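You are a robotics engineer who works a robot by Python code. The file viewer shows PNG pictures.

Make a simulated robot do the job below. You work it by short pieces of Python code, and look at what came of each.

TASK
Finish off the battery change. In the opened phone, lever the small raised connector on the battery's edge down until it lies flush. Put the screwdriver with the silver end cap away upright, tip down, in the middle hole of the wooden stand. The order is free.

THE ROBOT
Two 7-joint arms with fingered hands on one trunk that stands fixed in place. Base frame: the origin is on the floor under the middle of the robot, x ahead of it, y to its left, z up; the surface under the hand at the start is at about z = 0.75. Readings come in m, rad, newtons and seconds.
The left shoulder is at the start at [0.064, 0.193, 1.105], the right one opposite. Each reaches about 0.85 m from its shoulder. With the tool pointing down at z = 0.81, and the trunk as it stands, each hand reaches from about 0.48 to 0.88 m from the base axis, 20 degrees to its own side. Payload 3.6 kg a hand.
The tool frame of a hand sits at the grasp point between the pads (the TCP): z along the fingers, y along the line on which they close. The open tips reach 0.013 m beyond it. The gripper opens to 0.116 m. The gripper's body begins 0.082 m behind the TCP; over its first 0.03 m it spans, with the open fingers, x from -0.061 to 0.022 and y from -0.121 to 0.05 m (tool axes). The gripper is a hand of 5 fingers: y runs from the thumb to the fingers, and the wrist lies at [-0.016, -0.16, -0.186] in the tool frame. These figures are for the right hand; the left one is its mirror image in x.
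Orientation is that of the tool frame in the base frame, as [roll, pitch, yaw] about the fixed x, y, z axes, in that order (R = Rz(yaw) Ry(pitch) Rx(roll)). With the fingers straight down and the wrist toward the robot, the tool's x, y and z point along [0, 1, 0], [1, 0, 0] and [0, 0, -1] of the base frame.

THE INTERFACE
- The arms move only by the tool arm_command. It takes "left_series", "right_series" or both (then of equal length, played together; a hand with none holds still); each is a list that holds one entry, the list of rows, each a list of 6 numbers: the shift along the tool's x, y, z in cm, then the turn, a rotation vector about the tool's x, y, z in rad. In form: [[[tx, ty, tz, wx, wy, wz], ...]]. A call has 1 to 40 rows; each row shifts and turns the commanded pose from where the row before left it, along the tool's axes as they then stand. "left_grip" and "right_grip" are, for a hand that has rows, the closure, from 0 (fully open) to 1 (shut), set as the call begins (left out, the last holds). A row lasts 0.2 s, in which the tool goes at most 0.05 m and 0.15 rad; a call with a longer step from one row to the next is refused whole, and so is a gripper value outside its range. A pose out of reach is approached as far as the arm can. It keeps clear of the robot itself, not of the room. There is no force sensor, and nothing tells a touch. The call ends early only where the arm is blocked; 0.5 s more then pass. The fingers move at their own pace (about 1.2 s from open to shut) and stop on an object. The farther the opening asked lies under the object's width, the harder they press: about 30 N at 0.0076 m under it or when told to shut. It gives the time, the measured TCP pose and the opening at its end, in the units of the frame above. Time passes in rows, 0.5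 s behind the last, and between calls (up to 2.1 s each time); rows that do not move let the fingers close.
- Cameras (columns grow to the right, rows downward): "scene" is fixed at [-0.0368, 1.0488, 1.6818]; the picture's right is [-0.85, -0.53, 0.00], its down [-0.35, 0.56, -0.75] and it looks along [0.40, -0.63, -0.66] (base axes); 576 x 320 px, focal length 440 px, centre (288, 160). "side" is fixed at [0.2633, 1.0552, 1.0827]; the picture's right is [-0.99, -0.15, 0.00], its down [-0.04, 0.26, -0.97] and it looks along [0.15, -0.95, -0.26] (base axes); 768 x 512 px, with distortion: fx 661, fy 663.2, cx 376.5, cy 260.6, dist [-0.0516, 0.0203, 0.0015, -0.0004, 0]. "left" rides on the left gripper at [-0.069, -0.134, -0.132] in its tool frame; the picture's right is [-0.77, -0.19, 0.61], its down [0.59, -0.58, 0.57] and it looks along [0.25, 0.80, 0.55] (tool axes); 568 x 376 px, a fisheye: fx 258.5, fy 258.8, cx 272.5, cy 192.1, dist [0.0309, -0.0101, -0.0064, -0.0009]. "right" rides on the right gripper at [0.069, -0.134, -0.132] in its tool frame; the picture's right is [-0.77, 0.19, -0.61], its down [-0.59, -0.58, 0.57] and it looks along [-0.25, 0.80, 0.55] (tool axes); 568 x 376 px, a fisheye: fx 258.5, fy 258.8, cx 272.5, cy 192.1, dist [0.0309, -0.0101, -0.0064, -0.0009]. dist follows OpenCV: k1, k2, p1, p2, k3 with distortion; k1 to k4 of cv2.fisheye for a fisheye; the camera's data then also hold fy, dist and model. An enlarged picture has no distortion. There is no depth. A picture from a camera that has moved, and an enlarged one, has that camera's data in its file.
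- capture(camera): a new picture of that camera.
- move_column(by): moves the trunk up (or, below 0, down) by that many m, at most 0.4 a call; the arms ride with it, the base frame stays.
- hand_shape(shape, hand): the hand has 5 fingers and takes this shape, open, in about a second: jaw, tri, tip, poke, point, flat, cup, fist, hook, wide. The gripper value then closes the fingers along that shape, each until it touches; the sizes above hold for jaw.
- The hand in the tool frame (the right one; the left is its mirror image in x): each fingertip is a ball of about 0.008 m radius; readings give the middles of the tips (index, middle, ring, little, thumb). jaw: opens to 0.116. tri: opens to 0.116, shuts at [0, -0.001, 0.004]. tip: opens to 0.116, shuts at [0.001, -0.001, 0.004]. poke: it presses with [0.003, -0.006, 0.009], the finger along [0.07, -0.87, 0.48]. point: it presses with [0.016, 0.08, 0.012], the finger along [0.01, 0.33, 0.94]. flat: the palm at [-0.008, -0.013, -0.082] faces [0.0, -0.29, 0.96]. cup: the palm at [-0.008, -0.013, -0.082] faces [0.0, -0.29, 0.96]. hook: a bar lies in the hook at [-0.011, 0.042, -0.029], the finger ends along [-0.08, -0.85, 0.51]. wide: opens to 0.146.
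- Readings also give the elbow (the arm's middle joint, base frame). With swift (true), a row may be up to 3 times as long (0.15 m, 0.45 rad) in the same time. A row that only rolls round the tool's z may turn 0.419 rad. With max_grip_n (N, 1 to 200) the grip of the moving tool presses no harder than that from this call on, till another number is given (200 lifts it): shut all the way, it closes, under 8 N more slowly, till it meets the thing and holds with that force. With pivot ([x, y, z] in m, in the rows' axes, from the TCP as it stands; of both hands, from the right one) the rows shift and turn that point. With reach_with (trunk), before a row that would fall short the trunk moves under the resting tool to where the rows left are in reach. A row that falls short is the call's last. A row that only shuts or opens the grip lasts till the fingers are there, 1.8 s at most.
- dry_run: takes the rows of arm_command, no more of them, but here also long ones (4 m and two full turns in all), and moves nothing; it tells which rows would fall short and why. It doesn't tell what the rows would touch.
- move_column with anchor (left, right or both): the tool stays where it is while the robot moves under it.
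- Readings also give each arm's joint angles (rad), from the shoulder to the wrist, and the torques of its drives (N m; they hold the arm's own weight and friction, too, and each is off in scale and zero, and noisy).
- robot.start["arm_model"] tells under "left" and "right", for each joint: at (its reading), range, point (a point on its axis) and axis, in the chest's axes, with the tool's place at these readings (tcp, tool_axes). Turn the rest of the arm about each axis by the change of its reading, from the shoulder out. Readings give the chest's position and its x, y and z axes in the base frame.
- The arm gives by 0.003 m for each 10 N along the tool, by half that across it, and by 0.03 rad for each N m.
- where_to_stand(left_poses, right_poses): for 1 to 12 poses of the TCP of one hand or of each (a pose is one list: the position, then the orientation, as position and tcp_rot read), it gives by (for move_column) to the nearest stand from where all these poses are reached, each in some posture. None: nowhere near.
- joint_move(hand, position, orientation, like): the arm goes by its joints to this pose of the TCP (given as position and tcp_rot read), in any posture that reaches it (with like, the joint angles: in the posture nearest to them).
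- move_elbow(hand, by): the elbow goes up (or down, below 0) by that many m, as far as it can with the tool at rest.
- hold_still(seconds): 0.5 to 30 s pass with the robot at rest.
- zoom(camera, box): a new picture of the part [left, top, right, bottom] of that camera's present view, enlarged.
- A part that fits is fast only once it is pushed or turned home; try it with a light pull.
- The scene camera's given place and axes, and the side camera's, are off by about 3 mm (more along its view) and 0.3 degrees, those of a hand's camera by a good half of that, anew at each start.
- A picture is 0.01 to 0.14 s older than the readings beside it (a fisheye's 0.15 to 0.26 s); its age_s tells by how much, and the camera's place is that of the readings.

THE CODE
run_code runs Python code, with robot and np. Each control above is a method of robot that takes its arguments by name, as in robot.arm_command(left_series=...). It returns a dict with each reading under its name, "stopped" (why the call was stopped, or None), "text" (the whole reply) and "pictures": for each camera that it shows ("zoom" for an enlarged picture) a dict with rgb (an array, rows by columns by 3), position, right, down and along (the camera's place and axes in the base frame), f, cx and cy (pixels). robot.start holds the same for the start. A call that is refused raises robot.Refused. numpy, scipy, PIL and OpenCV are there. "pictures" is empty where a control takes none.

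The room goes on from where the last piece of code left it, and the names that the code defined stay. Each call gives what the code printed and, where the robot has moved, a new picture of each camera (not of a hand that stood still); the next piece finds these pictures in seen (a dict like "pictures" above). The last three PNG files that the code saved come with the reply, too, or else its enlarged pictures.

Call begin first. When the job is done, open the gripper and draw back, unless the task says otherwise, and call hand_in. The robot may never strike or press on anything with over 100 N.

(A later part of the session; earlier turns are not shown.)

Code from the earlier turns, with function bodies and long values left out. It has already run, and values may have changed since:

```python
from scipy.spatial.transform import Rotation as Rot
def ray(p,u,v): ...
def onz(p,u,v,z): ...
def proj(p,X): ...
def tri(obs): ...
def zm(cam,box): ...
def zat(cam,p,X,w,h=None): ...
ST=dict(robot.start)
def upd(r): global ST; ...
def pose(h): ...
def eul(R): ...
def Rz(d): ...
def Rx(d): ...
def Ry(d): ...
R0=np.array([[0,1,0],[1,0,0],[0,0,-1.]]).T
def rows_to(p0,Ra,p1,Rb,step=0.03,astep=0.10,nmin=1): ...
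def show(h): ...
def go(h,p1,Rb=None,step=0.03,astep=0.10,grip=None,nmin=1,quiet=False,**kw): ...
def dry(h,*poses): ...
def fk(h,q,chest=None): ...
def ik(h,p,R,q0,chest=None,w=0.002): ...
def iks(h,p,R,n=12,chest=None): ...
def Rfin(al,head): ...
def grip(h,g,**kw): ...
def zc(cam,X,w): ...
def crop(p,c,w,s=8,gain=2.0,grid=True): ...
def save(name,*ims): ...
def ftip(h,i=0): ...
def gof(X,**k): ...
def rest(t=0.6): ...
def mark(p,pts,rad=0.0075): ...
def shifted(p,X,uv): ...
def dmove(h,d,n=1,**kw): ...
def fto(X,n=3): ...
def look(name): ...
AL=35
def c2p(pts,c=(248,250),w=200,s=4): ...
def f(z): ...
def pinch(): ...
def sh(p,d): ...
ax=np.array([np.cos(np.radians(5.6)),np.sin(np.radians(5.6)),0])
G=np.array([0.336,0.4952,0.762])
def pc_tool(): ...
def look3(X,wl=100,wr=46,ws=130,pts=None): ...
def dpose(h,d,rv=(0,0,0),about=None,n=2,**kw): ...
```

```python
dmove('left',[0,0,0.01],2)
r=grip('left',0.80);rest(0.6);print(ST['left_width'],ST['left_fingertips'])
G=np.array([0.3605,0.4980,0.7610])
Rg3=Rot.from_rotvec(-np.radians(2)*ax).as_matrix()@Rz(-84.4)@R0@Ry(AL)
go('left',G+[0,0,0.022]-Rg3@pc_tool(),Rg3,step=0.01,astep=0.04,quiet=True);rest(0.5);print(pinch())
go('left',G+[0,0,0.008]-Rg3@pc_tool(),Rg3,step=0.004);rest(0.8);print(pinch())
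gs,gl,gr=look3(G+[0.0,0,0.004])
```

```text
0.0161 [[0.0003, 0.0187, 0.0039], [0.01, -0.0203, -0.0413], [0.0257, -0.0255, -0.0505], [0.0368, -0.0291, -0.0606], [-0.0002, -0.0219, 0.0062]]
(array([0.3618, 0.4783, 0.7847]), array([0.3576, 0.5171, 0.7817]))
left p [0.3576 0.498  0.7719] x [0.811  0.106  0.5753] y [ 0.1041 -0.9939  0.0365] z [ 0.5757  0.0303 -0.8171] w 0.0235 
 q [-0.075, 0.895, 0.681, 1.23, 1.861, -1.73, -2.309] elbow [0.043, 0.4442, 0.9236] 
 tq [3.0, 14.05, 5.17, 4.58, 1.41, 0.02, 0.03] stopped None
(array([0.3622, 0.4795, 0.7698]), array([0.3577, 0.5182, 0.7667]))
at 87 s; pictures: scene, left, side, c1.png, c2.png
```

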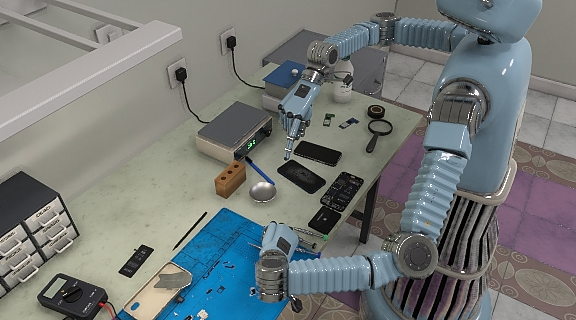

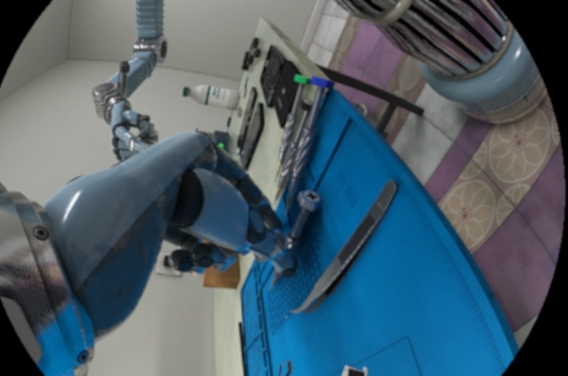

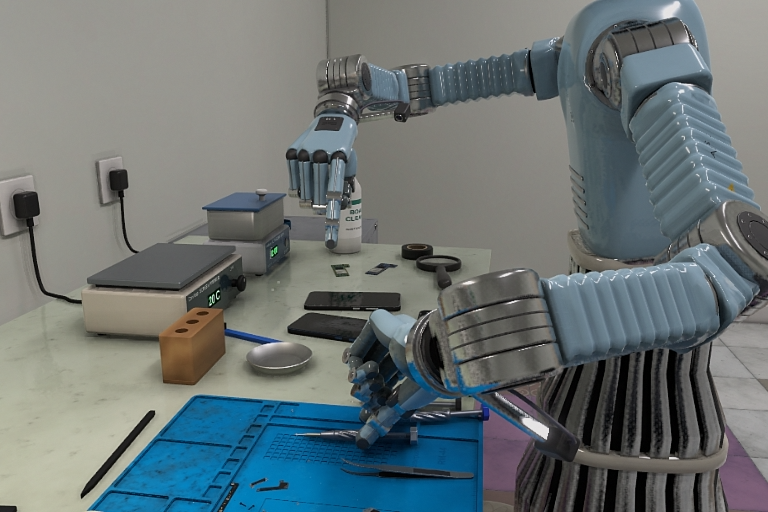

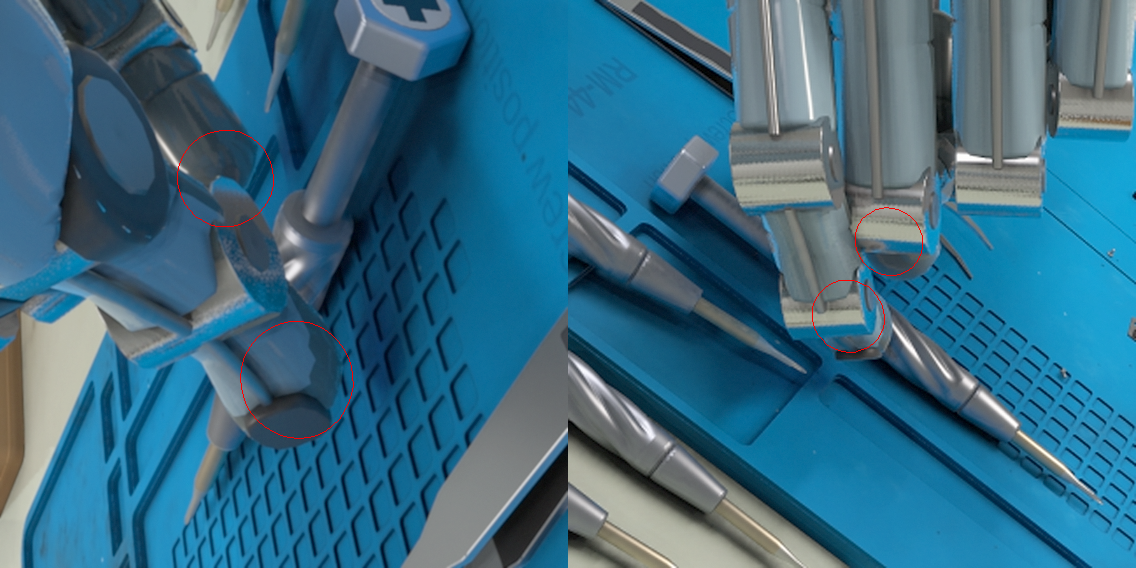

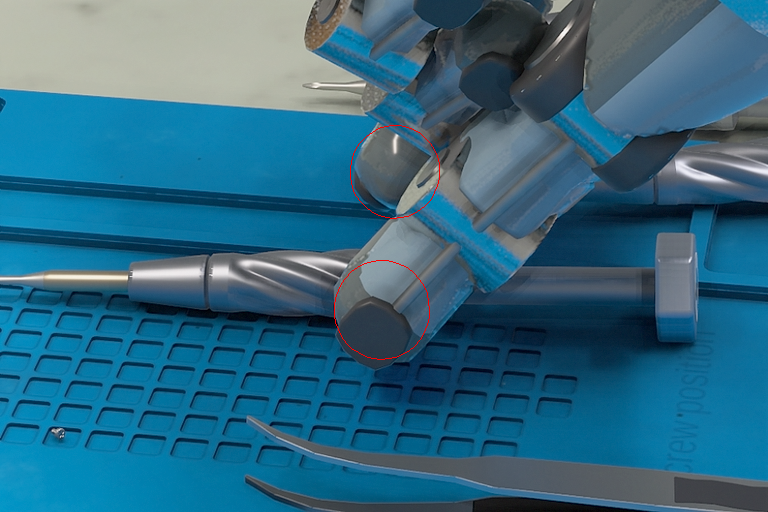

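```python
r=grip('left',0.855);rest(0.8);print(ST['left_width'],ST['left_fingertips'][0],ST['left_fingertips'][4],pinch(),ST['left_joint torques'])
def st():
    I,T=pinch();print('I',I,'T',T,'tool',ST['left_fingertips'][0],ST['left_fingertips'][4],'w',ST['left_width'],'tq5,6',ST['left_joint torques'][4:6])
for i in range(2):
    dmove('left',[0,0,-0.002],2);rest(0.5);st()
gs,gl,gr=look3(G+[0.0,0,0.004])
```

```text
0.0158 [-0.0013, 0.0171, 0.004] [0.0, -0.0179, 0.0045] (array([0.3608, 0.481 , 0.7688]), array([0.3585, 0.5159, 0.7679])) [2.53, 13.84, 5.57, 4.83, 1.46, -0.05, 0.12]
I [0.3609 0.479  0.7682] T [0.3586 0.5139 0.7673] tool [-0.0013, 0.0171, 0.004] [0.0, -0.0179, 0.0045] w 0.0158 tq5,6 [1.54, -0.06]
I [0.3602 0.4798 0.7658] T [0.3579 0.5147 0.7649] tool [-0.0013, 0.0171, 0.004] [0.0, -0.0179, 0.0045] w 0.0158 tq5,6 [1.52, -0.02]
at 92 s; pictures: scene, left, side, c1.png, c2.png
```

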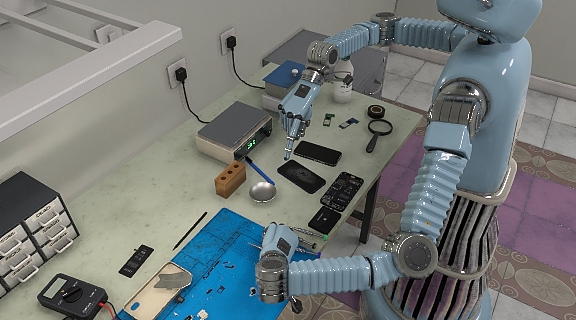

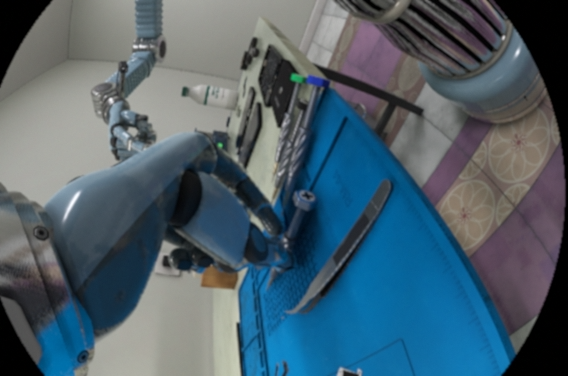

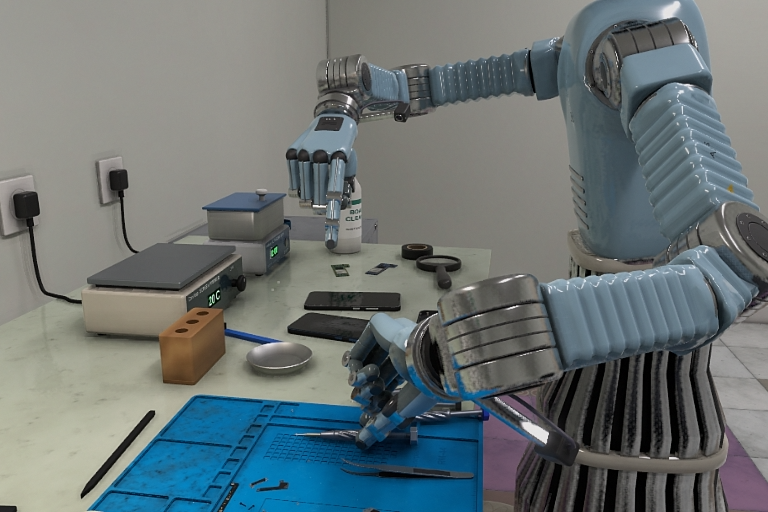

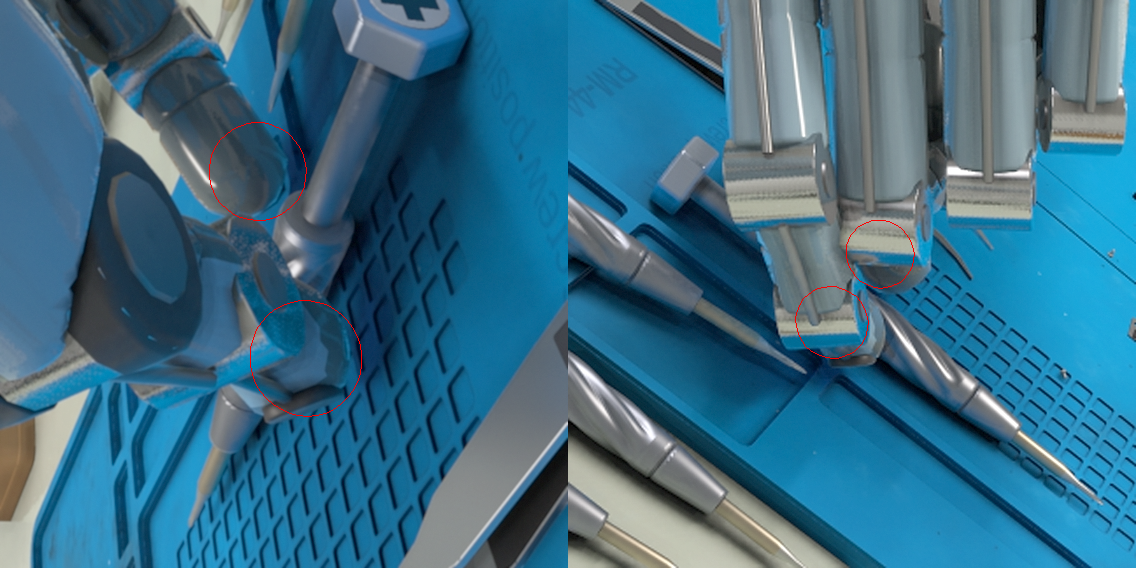

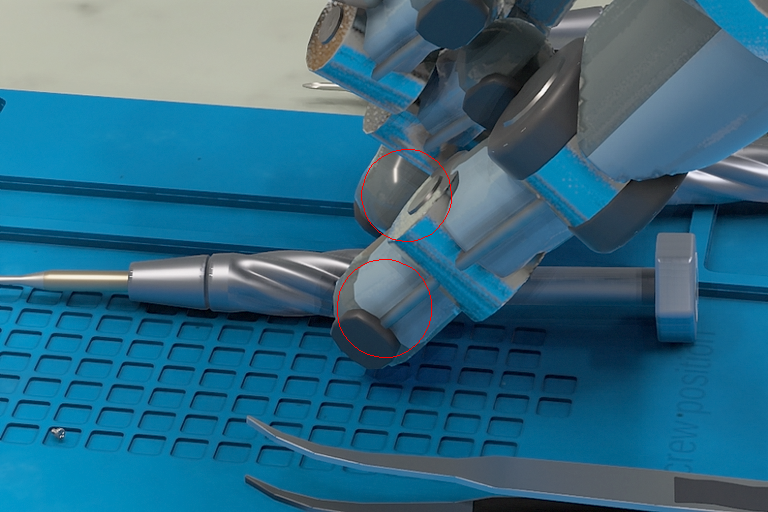

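```python
for i in range(4):
    dmove('left',[0,0.0005 if i==0 else 0,-0.0013],2);rest(0.5);st()
    if ST['left_joint torques'][4]<1.15:break
gs,gl,gr=look3(G+[0.0,0,0.004])
```

```text
I [0.3616 0.4813 0.7655] T [0.3587 0.5162 0.7634] tool [-0.0001, 0.0172, 0.0033] [0.0, -0.0179, 0.0045] w 0.0153 tq5,6 [1.31, 0.02]
I [0.3625 0.4819 0.7642] T [0.3587 0.5155 0.7637] tool [-0.0003, 0.0159, 0.0053] [0.0, -0.0179, 0.0045] w 0.0147 tq5,6 [0.77, -0.12]
at 94 s; pictures: scene, side, c1.png, c2.png
```

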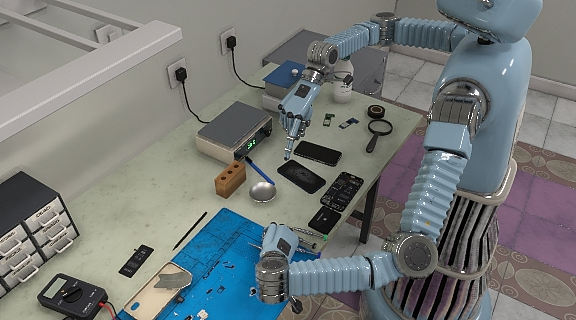

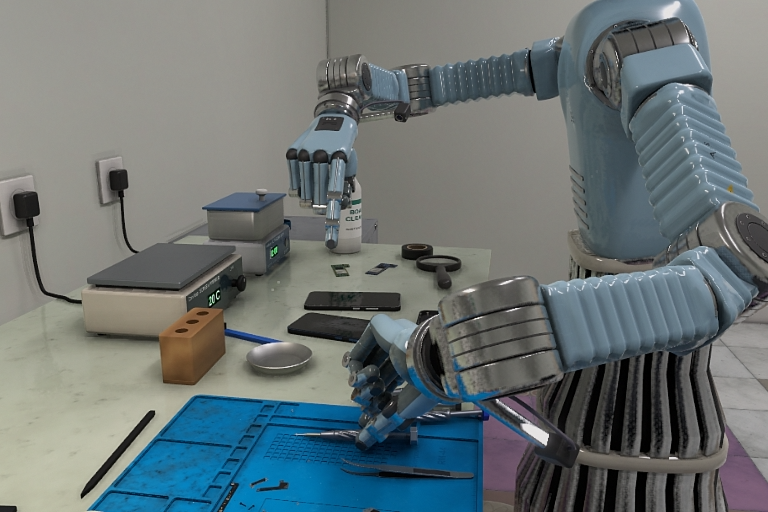

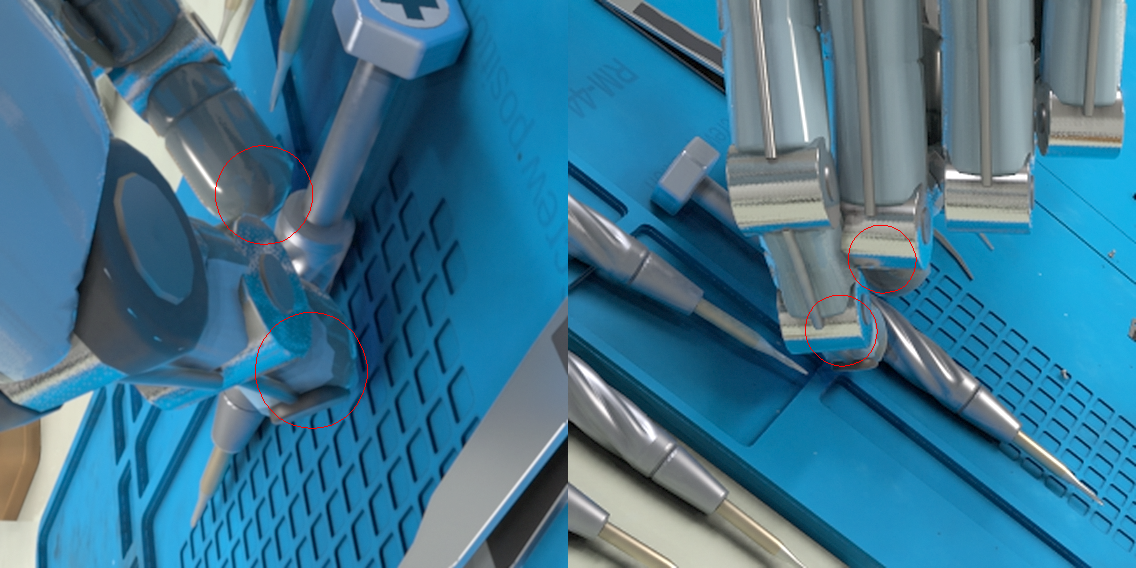

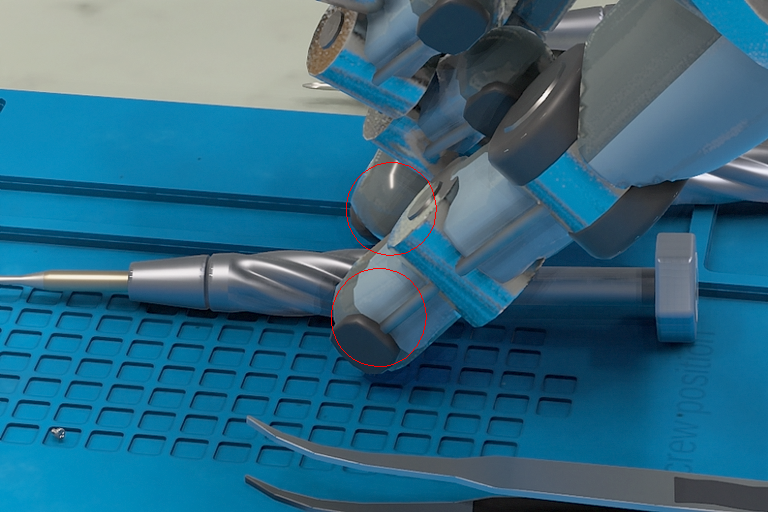

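```python
dmove('left',[0,0,0.0004],1)
r=grip('left',1.0,max_grip_n=4);st()
for i in range(3): rest(0.7);st()
gs,gl,gr=look3(G+[0.0,0,0.004])
```

```text
I [0.3631 0.479  0.7653] T [0.3587 0.5087 0.7646] tool [-0.0004, 0.0161, 0.0055] [-0.0012, -0.0139, 0.0044] w 0.0124 tq5,6 [0.47, -0.04]
I [0.3618 0.4825 0.7646] T [0.357  0.5053 0.7633] tool [-0.0003, 0.0137, 0.0036] [-0.0025, -0.0095, 0.0026] w 0.007 tq5,6 [0.85, -0.27]
I [0.3618 0.4825 0.7646] T [0.3576 0.5044 0.7633] tool [-0.0003, 0.0137, 0.0036] [-0.0021, -0.0086, 0.0029] w 0.0069 tq5,6 [0.97, -0.25]
I [0.3618 0.4825 0.7646] T [0.3576 0.5044 0.7633] tool [-0.0003, 0.0137, 0.0036] [-0.0021, -0.0086, 0.0029] w 0.0075 tq5,6 [0.93, -0.22]
at 98 s; pictures: scene, left, side, c1.png, c2.png
```

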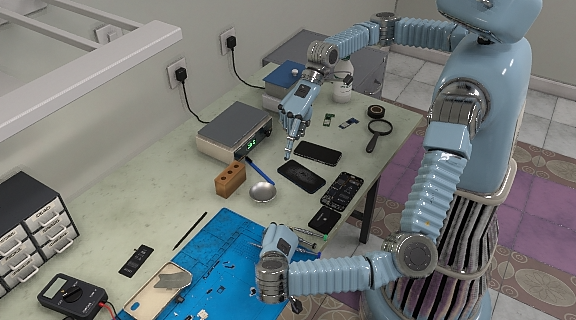

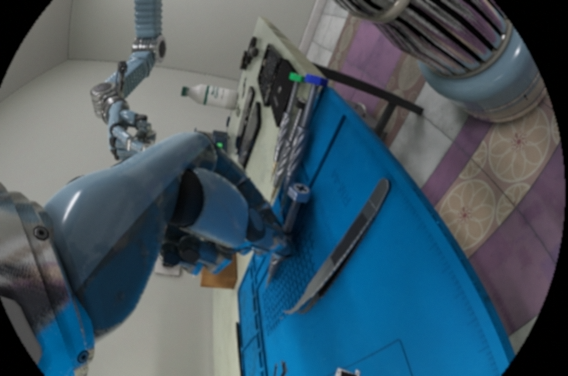

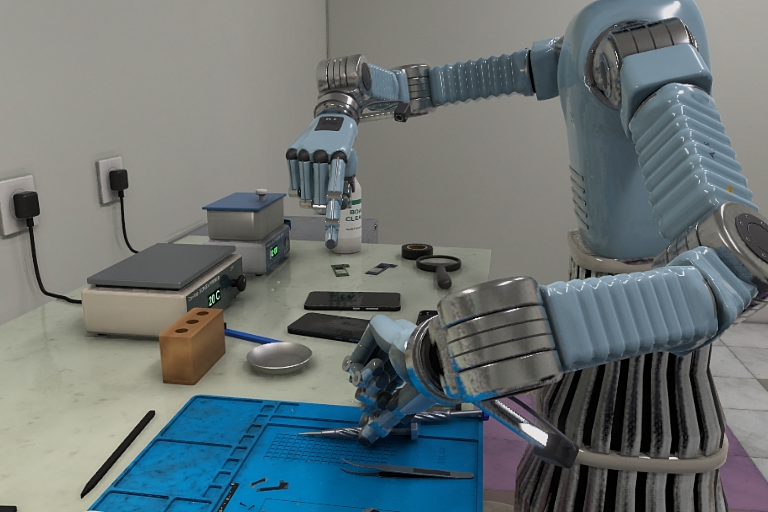

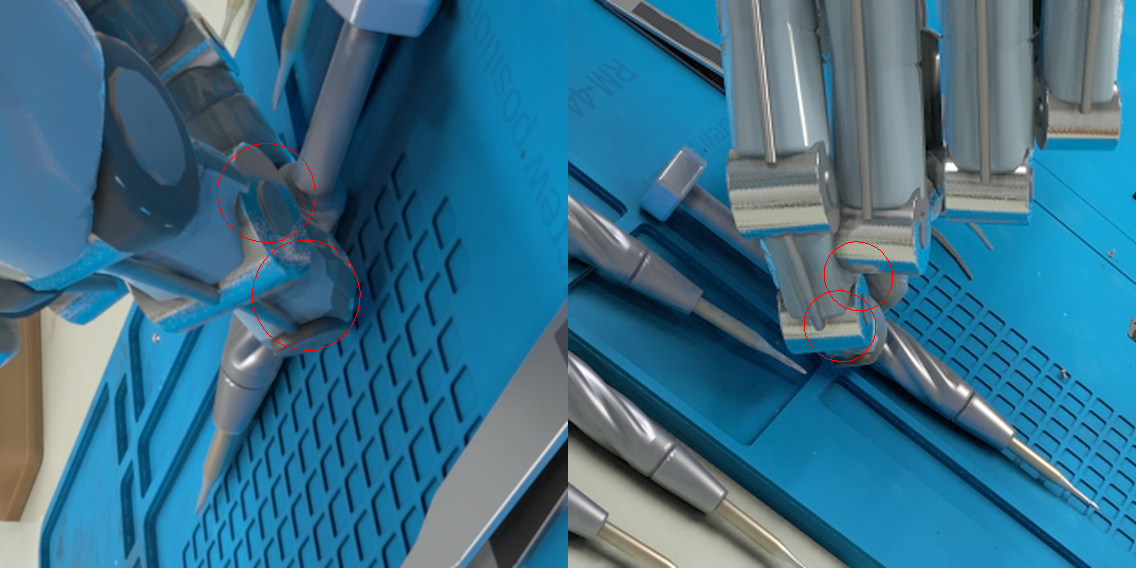

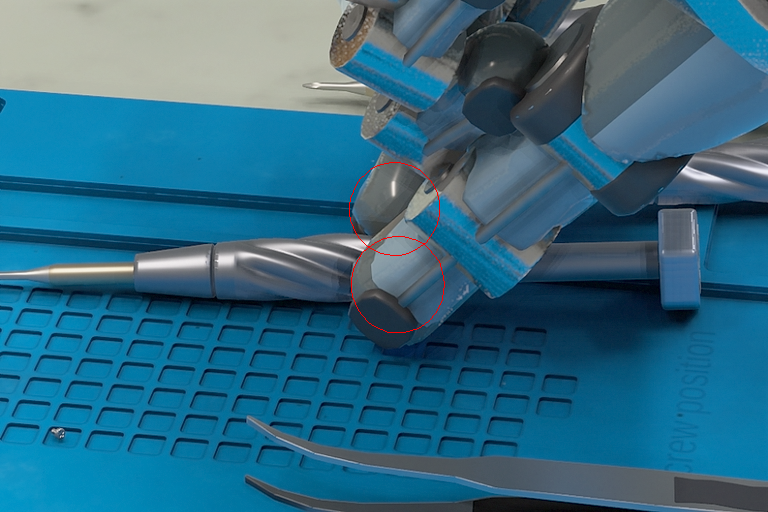

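```python
dmove('left',[0,0,0.005],4);st()
for i in range(3): rest(0.7);st()
gs,gl,gr=look3(G+[0.01,0,0.004],wl=120,wr=60,ws=150)
```

```text
I [0.3608 0.4841 0.7689] T [0.3572 0.5052 0.7684] tool [-0.0011, 0.0128, 0.0039] [-0.0021, -0.0086, 0.0029] w 0.0066 tq5,6 [1.37, 0.03]
I [0.3608 0.4842 0.7689] T [0.3572 0.5053 0.7684] tool [-0.0011, 0.0128, 0.0039] [-0.0021, -0.0086, 0.0029] w 0.0058 tq5,6 [1.44, -0.03]
I [0.3609 0.4841 0.7689] T [0.3573 0.5045 0.7679] tool [-0.0011, 0.0128, 0.0039] [-0.0025, -0.0079, 0.0033] w 0.0062 tq5,6 [1.42, -0.04]
I [0.3609 0.4841 0.7689] T [0.3573 0.5045 0.7679] tool [-0.0011, 0.0128, 0.0039] [-0.0025, -0.0079, 0.0033] w 0.0062 tq5,6 [1.42, -0.03]
at 101 s; pictures: scene, left, side, c1.png, c2.png
```

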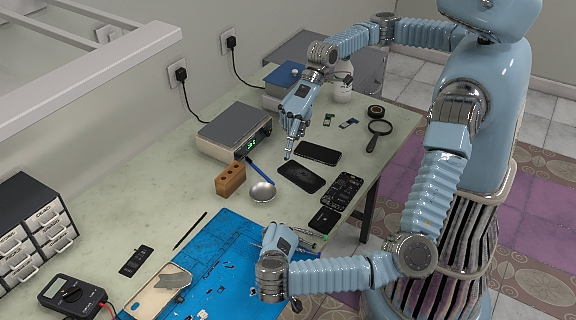

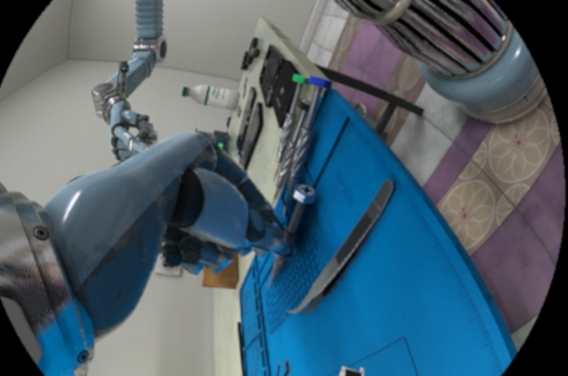

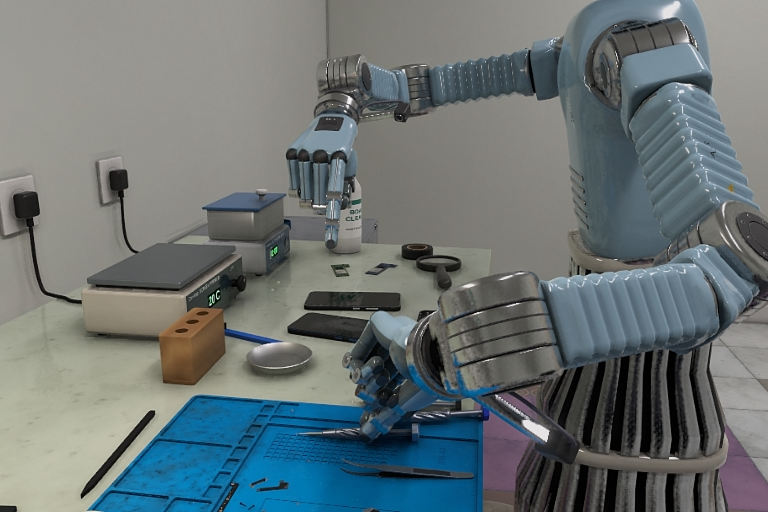

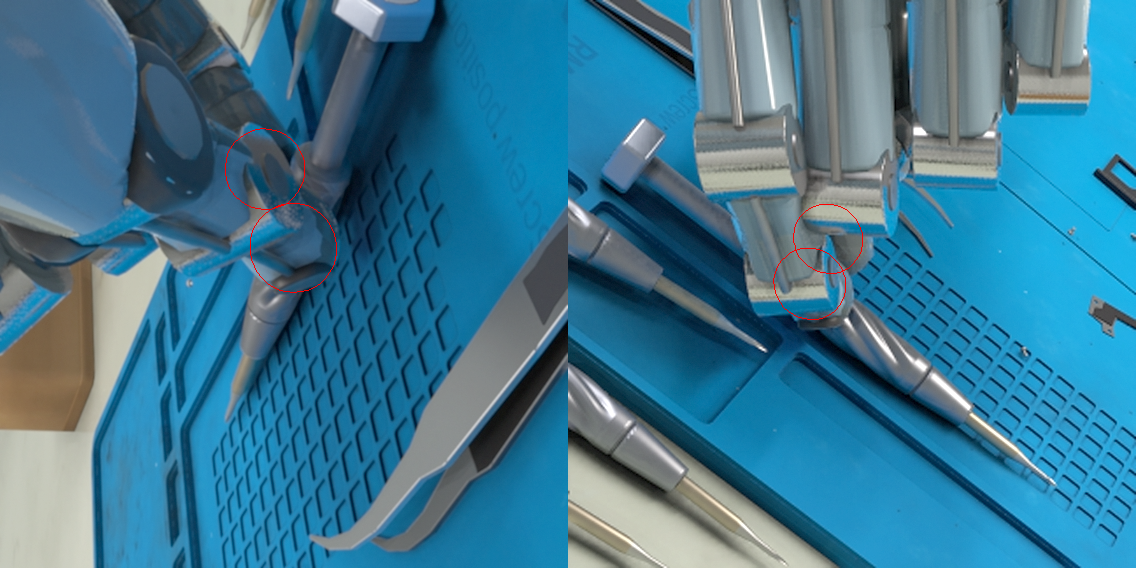

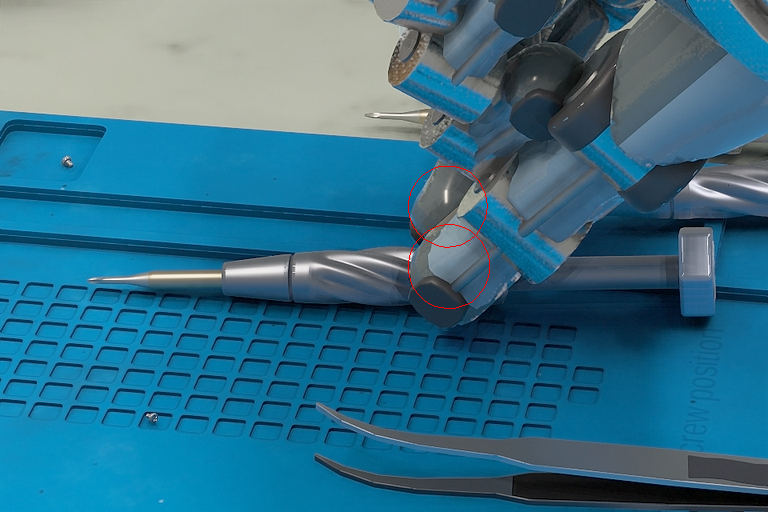

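```python
r=grip('left',0.80);rest(0.5)
dmove('left',[0,0,0.012],3);dmove('left',[-0.0,0.0,0.05],3);rest(0.8)
Gm=np.array([0.355,0.488,0.757])
gl=zc('left',Gm,80);gr=zc('right',Gm,46);gs=zc('side',Gm,128)
save('c1.png',mark(gl,[]),mark(gr,[]));save('c2.png',mark(gs,[]))
```

```text
at 107 s; pictures: scene, left, side, c1.png, c2.png
```

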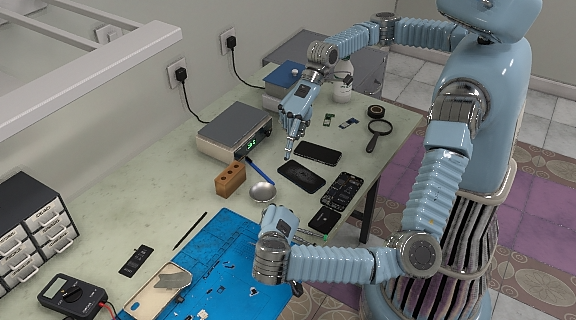

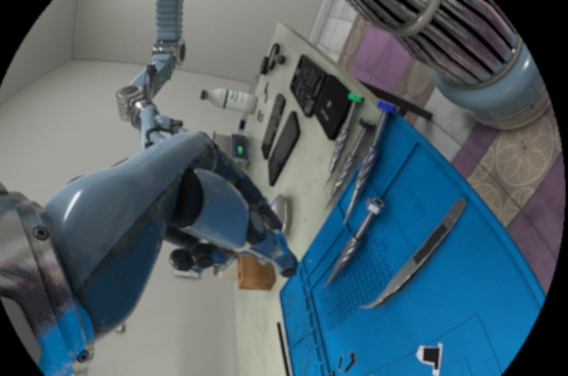

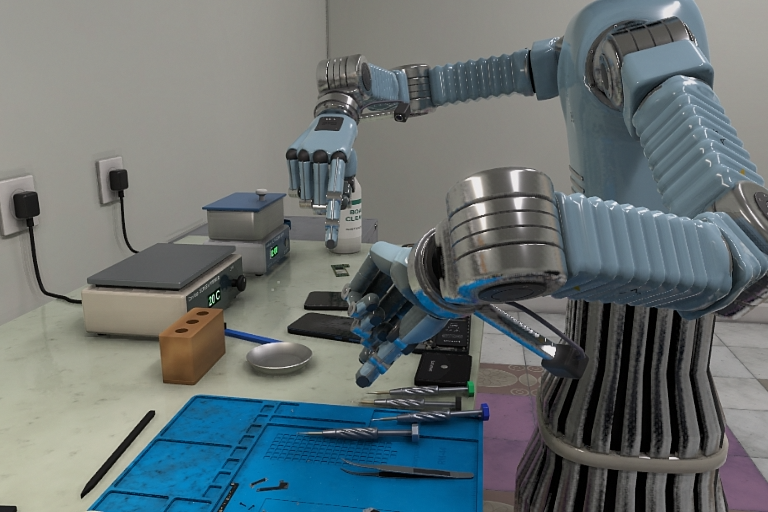

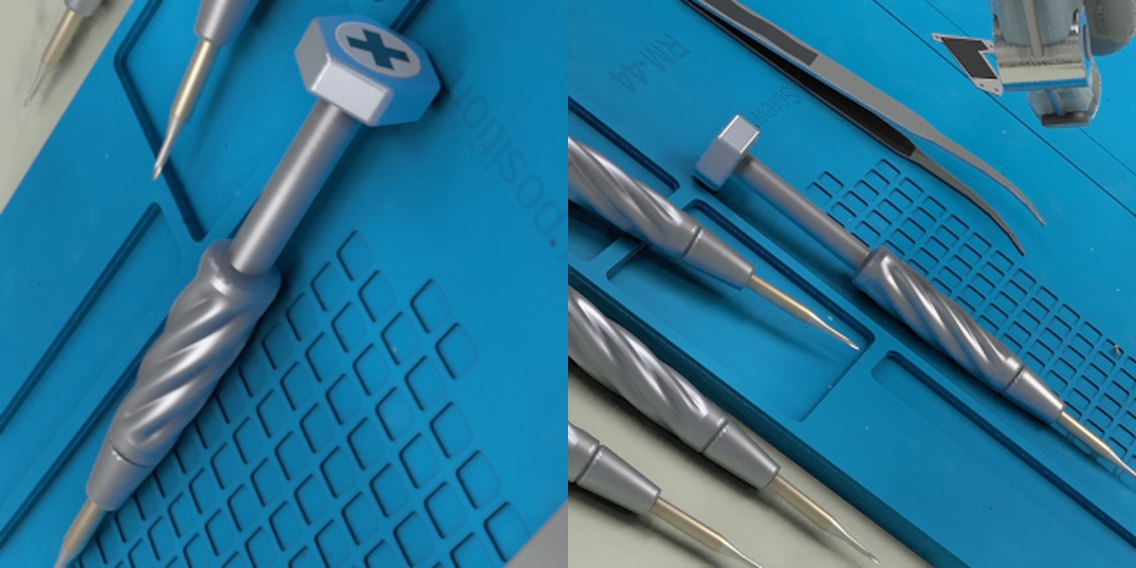

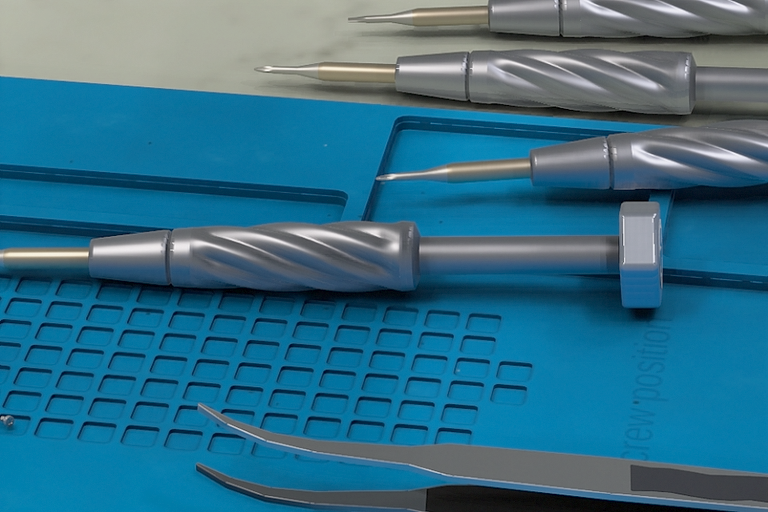

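```python
be=tri([(gs,418,256),(gl,254,262),(gr,298,268)]);co=tri([(gs,90,258),(gl,98,498),(gr,490,412)]);ca=tri([(gs,641,255),(gl,368,72),(gr,157,152)])
print(be,co,ca)
print('rib top',tri([(gs,396,118),(gl,115,62),(gr,238,421)]))
d=(co[0]-ca[0]);d/=np.linalg.norm(d);print(d,np.degrees(np.arctan2(d[1],d[0])))
G=be[0]+d*0.008+[0,0,0.0004]
r=grip('left',0.855);rest(0.5)
go('left',G+[0,0,0.022]-Rg3@pc_tool(),Rg3,step=0.012,astep=0.04,quiet=True);rest(0.5);st()
go('left',G+[0,0,0.0065]-Rg3@pc_tool(),Rg3,step=0.004,quiet=True);rest(0.6);st()
r=grip('left',0.90);rest(0.6);st()
gs,gl,gr=look3(G+[0.0,0.005,0.004])
```

```text
(array([0.3509, 0.4915, 0.7606]), [0.0026, 0.0012, 0.0019]) (array([0.4035, 0.4962, 0.7594]), [0.0027, 0.0024, 0.0007]) (array([0.3148, 0.4899, 0.7633]), [0.0027, 0.0019, 0.0012])
rib top (array([0.3624, 0.439 , 0.7577]), [0.0026, 0.0016, 0.0019])
[ 0.9965  0.0709 -0.0439] 4.06732701000806
I [0.3624 0.4746 0.782 ] T [0.359  0.5079 0.7805] tool [0.0, 0.0157, 0.004] [-0.0003, -0.0178, 0.0041] w 0.0155 tq5,6 [1.5, 0.02]
I [0.3581 0.4786 0.7672] T [0.3547 0.5119 0.7659] tool [0.0, 0.0157, 0.004] [-0.0003, -0.0178, 0.0041] w 0.0155 tq5,6 [1.45, -0.03]
I [0.3584 0.48   0.7655] T [0.355  0.5105 0.7652] tool [-0.0006, 0.0143, 0.0057] [-0.0006, -0.0164, 0.0049] w 0.0127 tq5,6 [1.46, -0.01]
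at 114 s; pictures: scene, left, side, c1.png, c2.png
```

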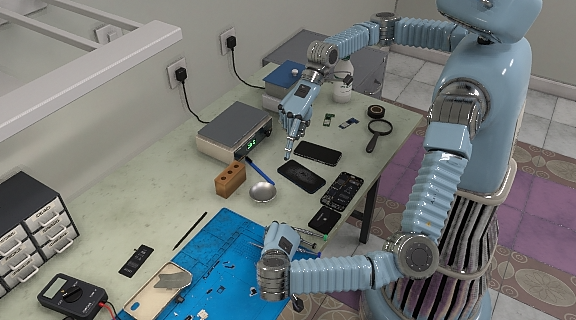

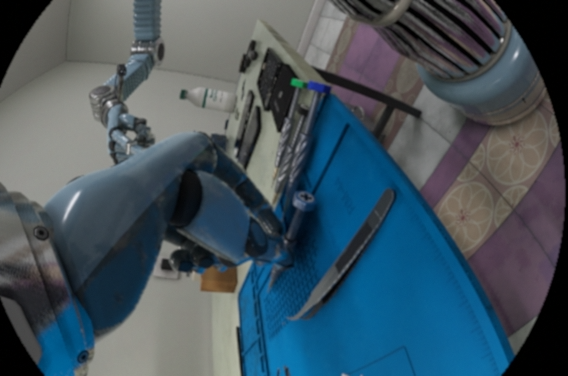

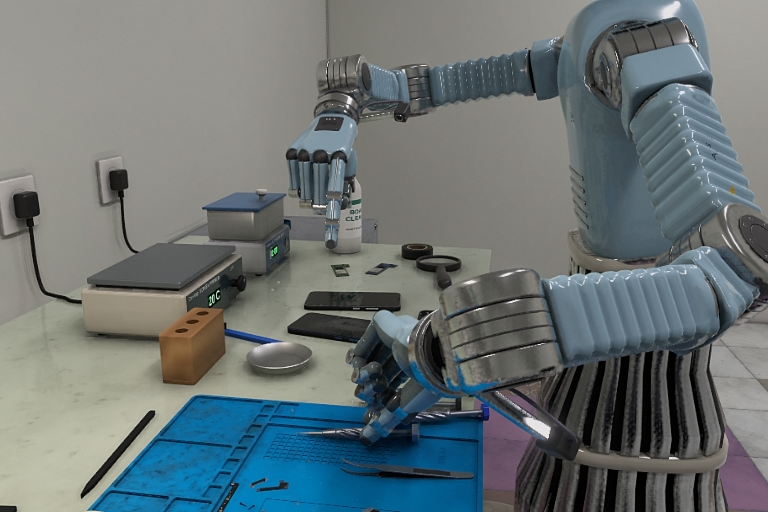

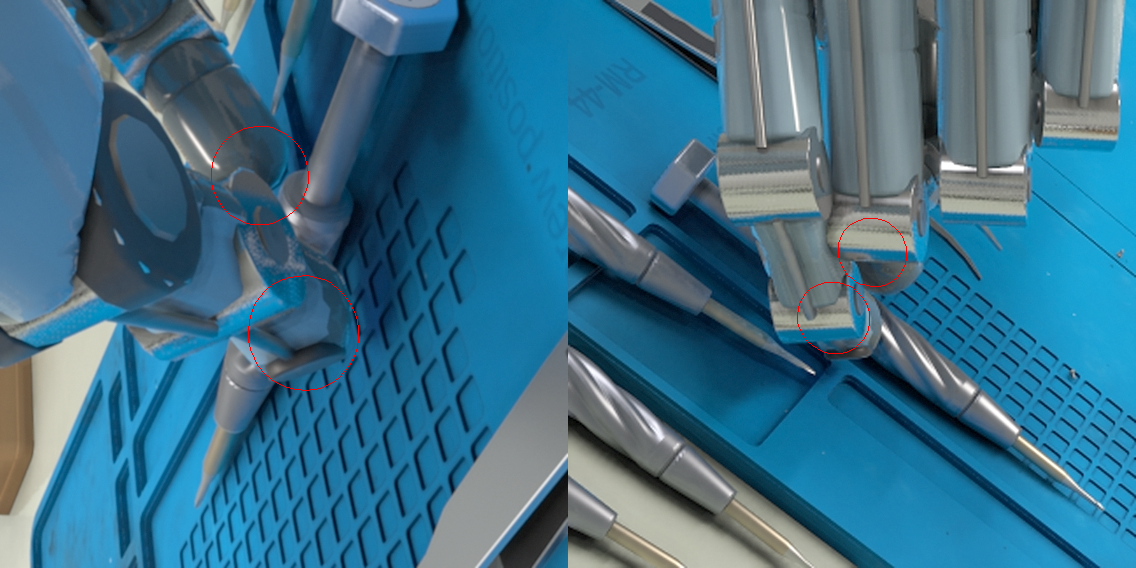

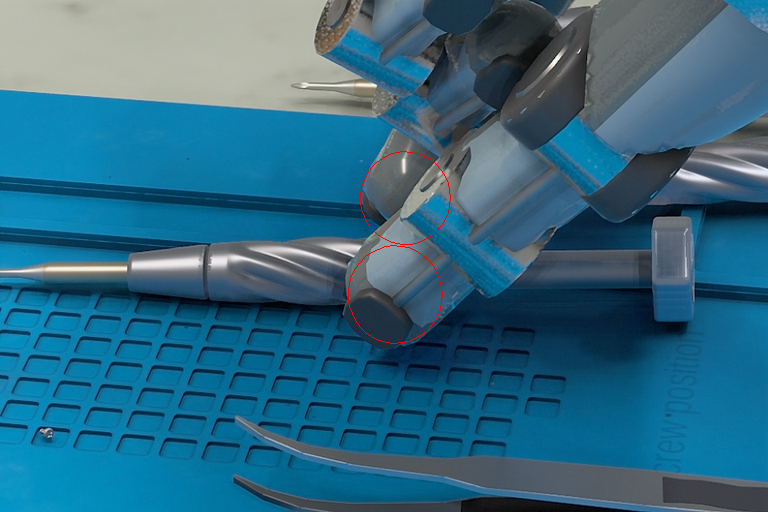

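```python
dmove('left',[0,0.008,0],6);rest(0.5);st()
dmove('left',[0,0.008,0],6);rest(0.6);st()
G=G+[0,0.015,0]
gs,gl,gr=look3(G+[0.005,0.0,0.004],wl=120,wr=60,ws=150)
```

```text
I [0.3594 0.487  0.7674] T [0.3559 0.5175 0.7671] tool [-0.0006, 0.0143, 0.0057] [-0.0006, -0.0164, 0.0049] w 0.0127 tq5,6 [1.4, 0.02]
I [0.3588 0.4939 0.7655] T [0.3558 0.5239 0.7654] tool [-0.0009, 0.0137, 0.0057] [-0.0006, -0.0164, 0.0049] w 0.012 tq5,6 [1.48, -0.09]
at 118 s; pictures: scene, left, side, c1.png, c2.png
```

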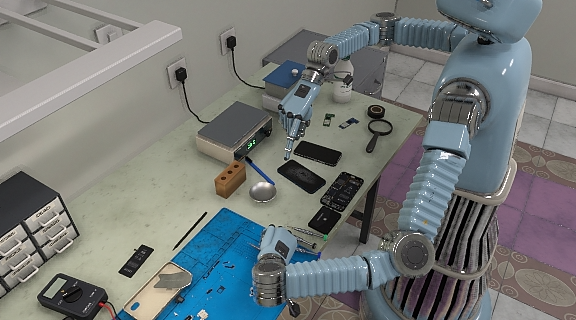

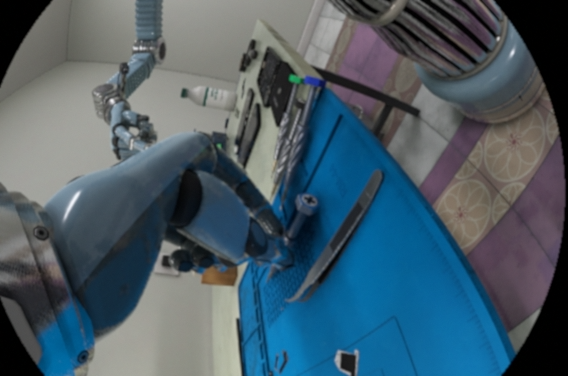

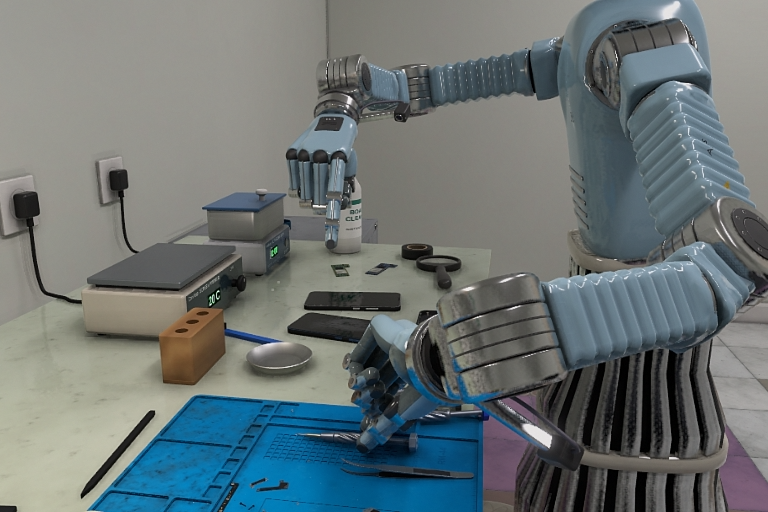

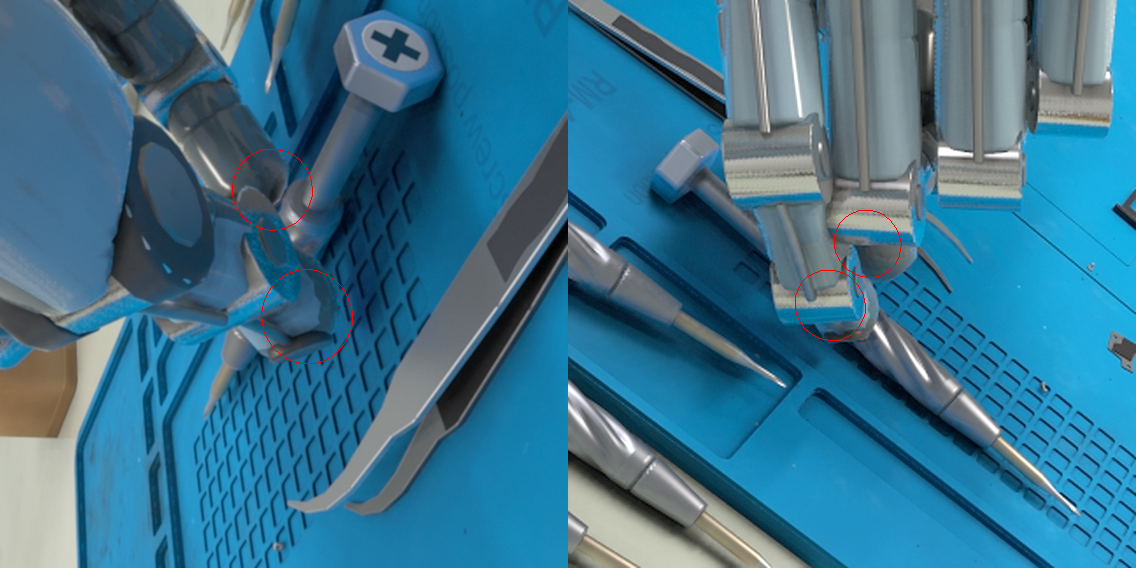

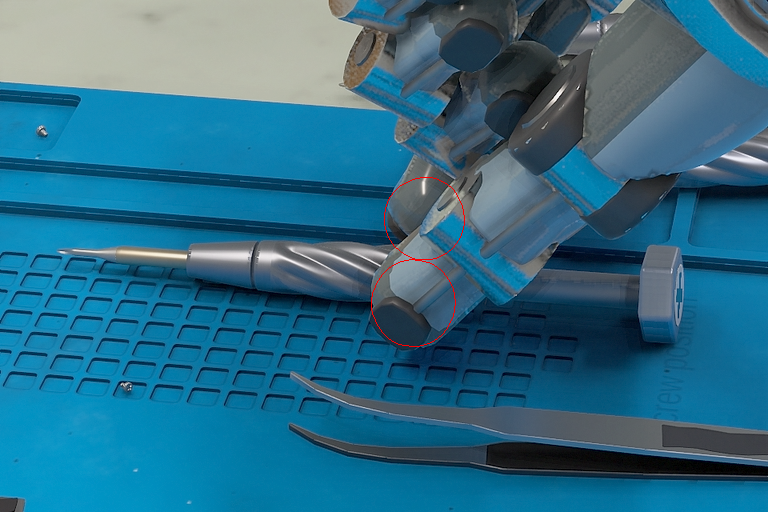

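```python
ca=tri([(gs,662,294),(gl,388,62),(gr,118,164)]);co=tri([(gs,188,259),(gl,230,362),(gr,424,440)]);tp=tri([(gs,58,252),(gl,206,415),(gr,512,516)])
print(ca,co,tp)
d=(co[0]-ca[0]);d/=np.linalg.norm(d);yaw=np.degrees(np.arctan2(d[1],d[0]));print(d,yaw)
Ib=tri([(gs,428,207),(gl,250,165),(gr,276,308)]);Tb=tri([(gs,418,298),(gl,293,310),(gr,316,244)])
print(Ib,Tb,(Ib[0]+Tb[0])/2)
print('grasp pt',ca[0]+d*0.045)
```

```text
(array([0.3143, 0.5069, 0.7624]), [0.002, 0.0013, 0.002]) (array([0.4036, 0.5018, 0.7592]), [0.0019, 0.0017, 0.0008]) (array([0.4293, 0.4999, 0.7576]), [0.002, 0.0013, 0.0016])
[ 0.9978 -0.0565 -0.0355] -3.2430715965958763
(array([0.3596, 0.4903, 0.7682]), [0.0023, 0.0021, 0.0024]) (array([0.3566, 0.5236, 0.7673]), [0.0019, 0.001, 0.0024]) [0.3581 0.5069 0.7678]
grasp pt [0.3592 0.5044 0.7608]
at 118 s; pictures: none, as the robot has not moved
```

```python
I,T=pinch()
dpose('left',[0.001,-0.002,0],[0,0,np.radians(-8.5)],about=(I+T)/2,n=6);rest(0.6);st();show('left')
ax=np.array([np.cos(np.radians(-3.2)),np.sin(np.radians(-3.2)),0])
G=np.array([0.3592,0.5044,0.7608])
tq0=ST['left_joint torques'][4]
for i in range(6):
    dmove('left',[0,0,-0.0012],2);rest(0.5);st()
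    if ST['left_joint torques'][4]<1.15:break
gs,gl,gr=look3(G+[0.0,0.0,0.004])
```

```text
I [0.3582 0.4922 0.7653] T [0.3595 0.5223 0.7651] tool [-0.0009, 0.0137, 0.0057] [-0.0006, -0.0164, 0.0049] w 0.012 tq5,6 [1.39, -0.31]
left p [0.3564 0.5062 0.77  ] x [ 0.82   -0.0205  0.572 ] y [-0.0499 -0.9981  0.0357] z [ 0.5702 -0.0579 -0.8194] w 0.012 
 q [0.026, 1.004, 0.552, 1.016, 1.894, -1.845, -2.487] elbow [0.0732, 0.4658, 0.9459] 
 tq [3.3, 14.84, 4.99, 4.58, 1.39, -0.31, 0.08] stopped None
I [0.3581 0.4911 0.765 ] T [0.3594 0.5212 0.7648] tool [-0.0009, 0.0137, 0.0057] [-0.0006, -0.0164, 0.0049] w 0.012 tq5,6 [1.46, -0.28]
I [0.3591 0.4917 0.7636] T [0.3604 0.5218 0.7634] tool [-0.0009, 0.0137, 0.0057] [-0.0006, -0.0164, 0.0049] w 0.012 tq5,6 [1.44, -0.28]
I [0.3589 0.492  0.7637] T [0.3602 0.5221 0.7635] tool [-0.0009, 0.0137, 0.0057] [-0.0006, -0.0164, 0.0049] w 0.012 tq5,6 [1.25, -0.37]
I [0.3588 0.492  0.7615] T [0.3591 0.5206 0.7618] tool [-0.0009, 0.0137, 0.0057] [-0.0011, -0.0148, 0.0039] w 0.012 tq5,6 [1.15, -0.23]
I [0.3582 0.492  0.7612] T [0.3591 0.5205 0.7617] tool [-0.0009, 0.0137, 0.0057] [-0.0005, -0.0148, 0.0042] w 0.0169 tq5,6 [0.71, 0.01]
at 126 s; pictures: scene, left, side, c1.png, c2.png
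```

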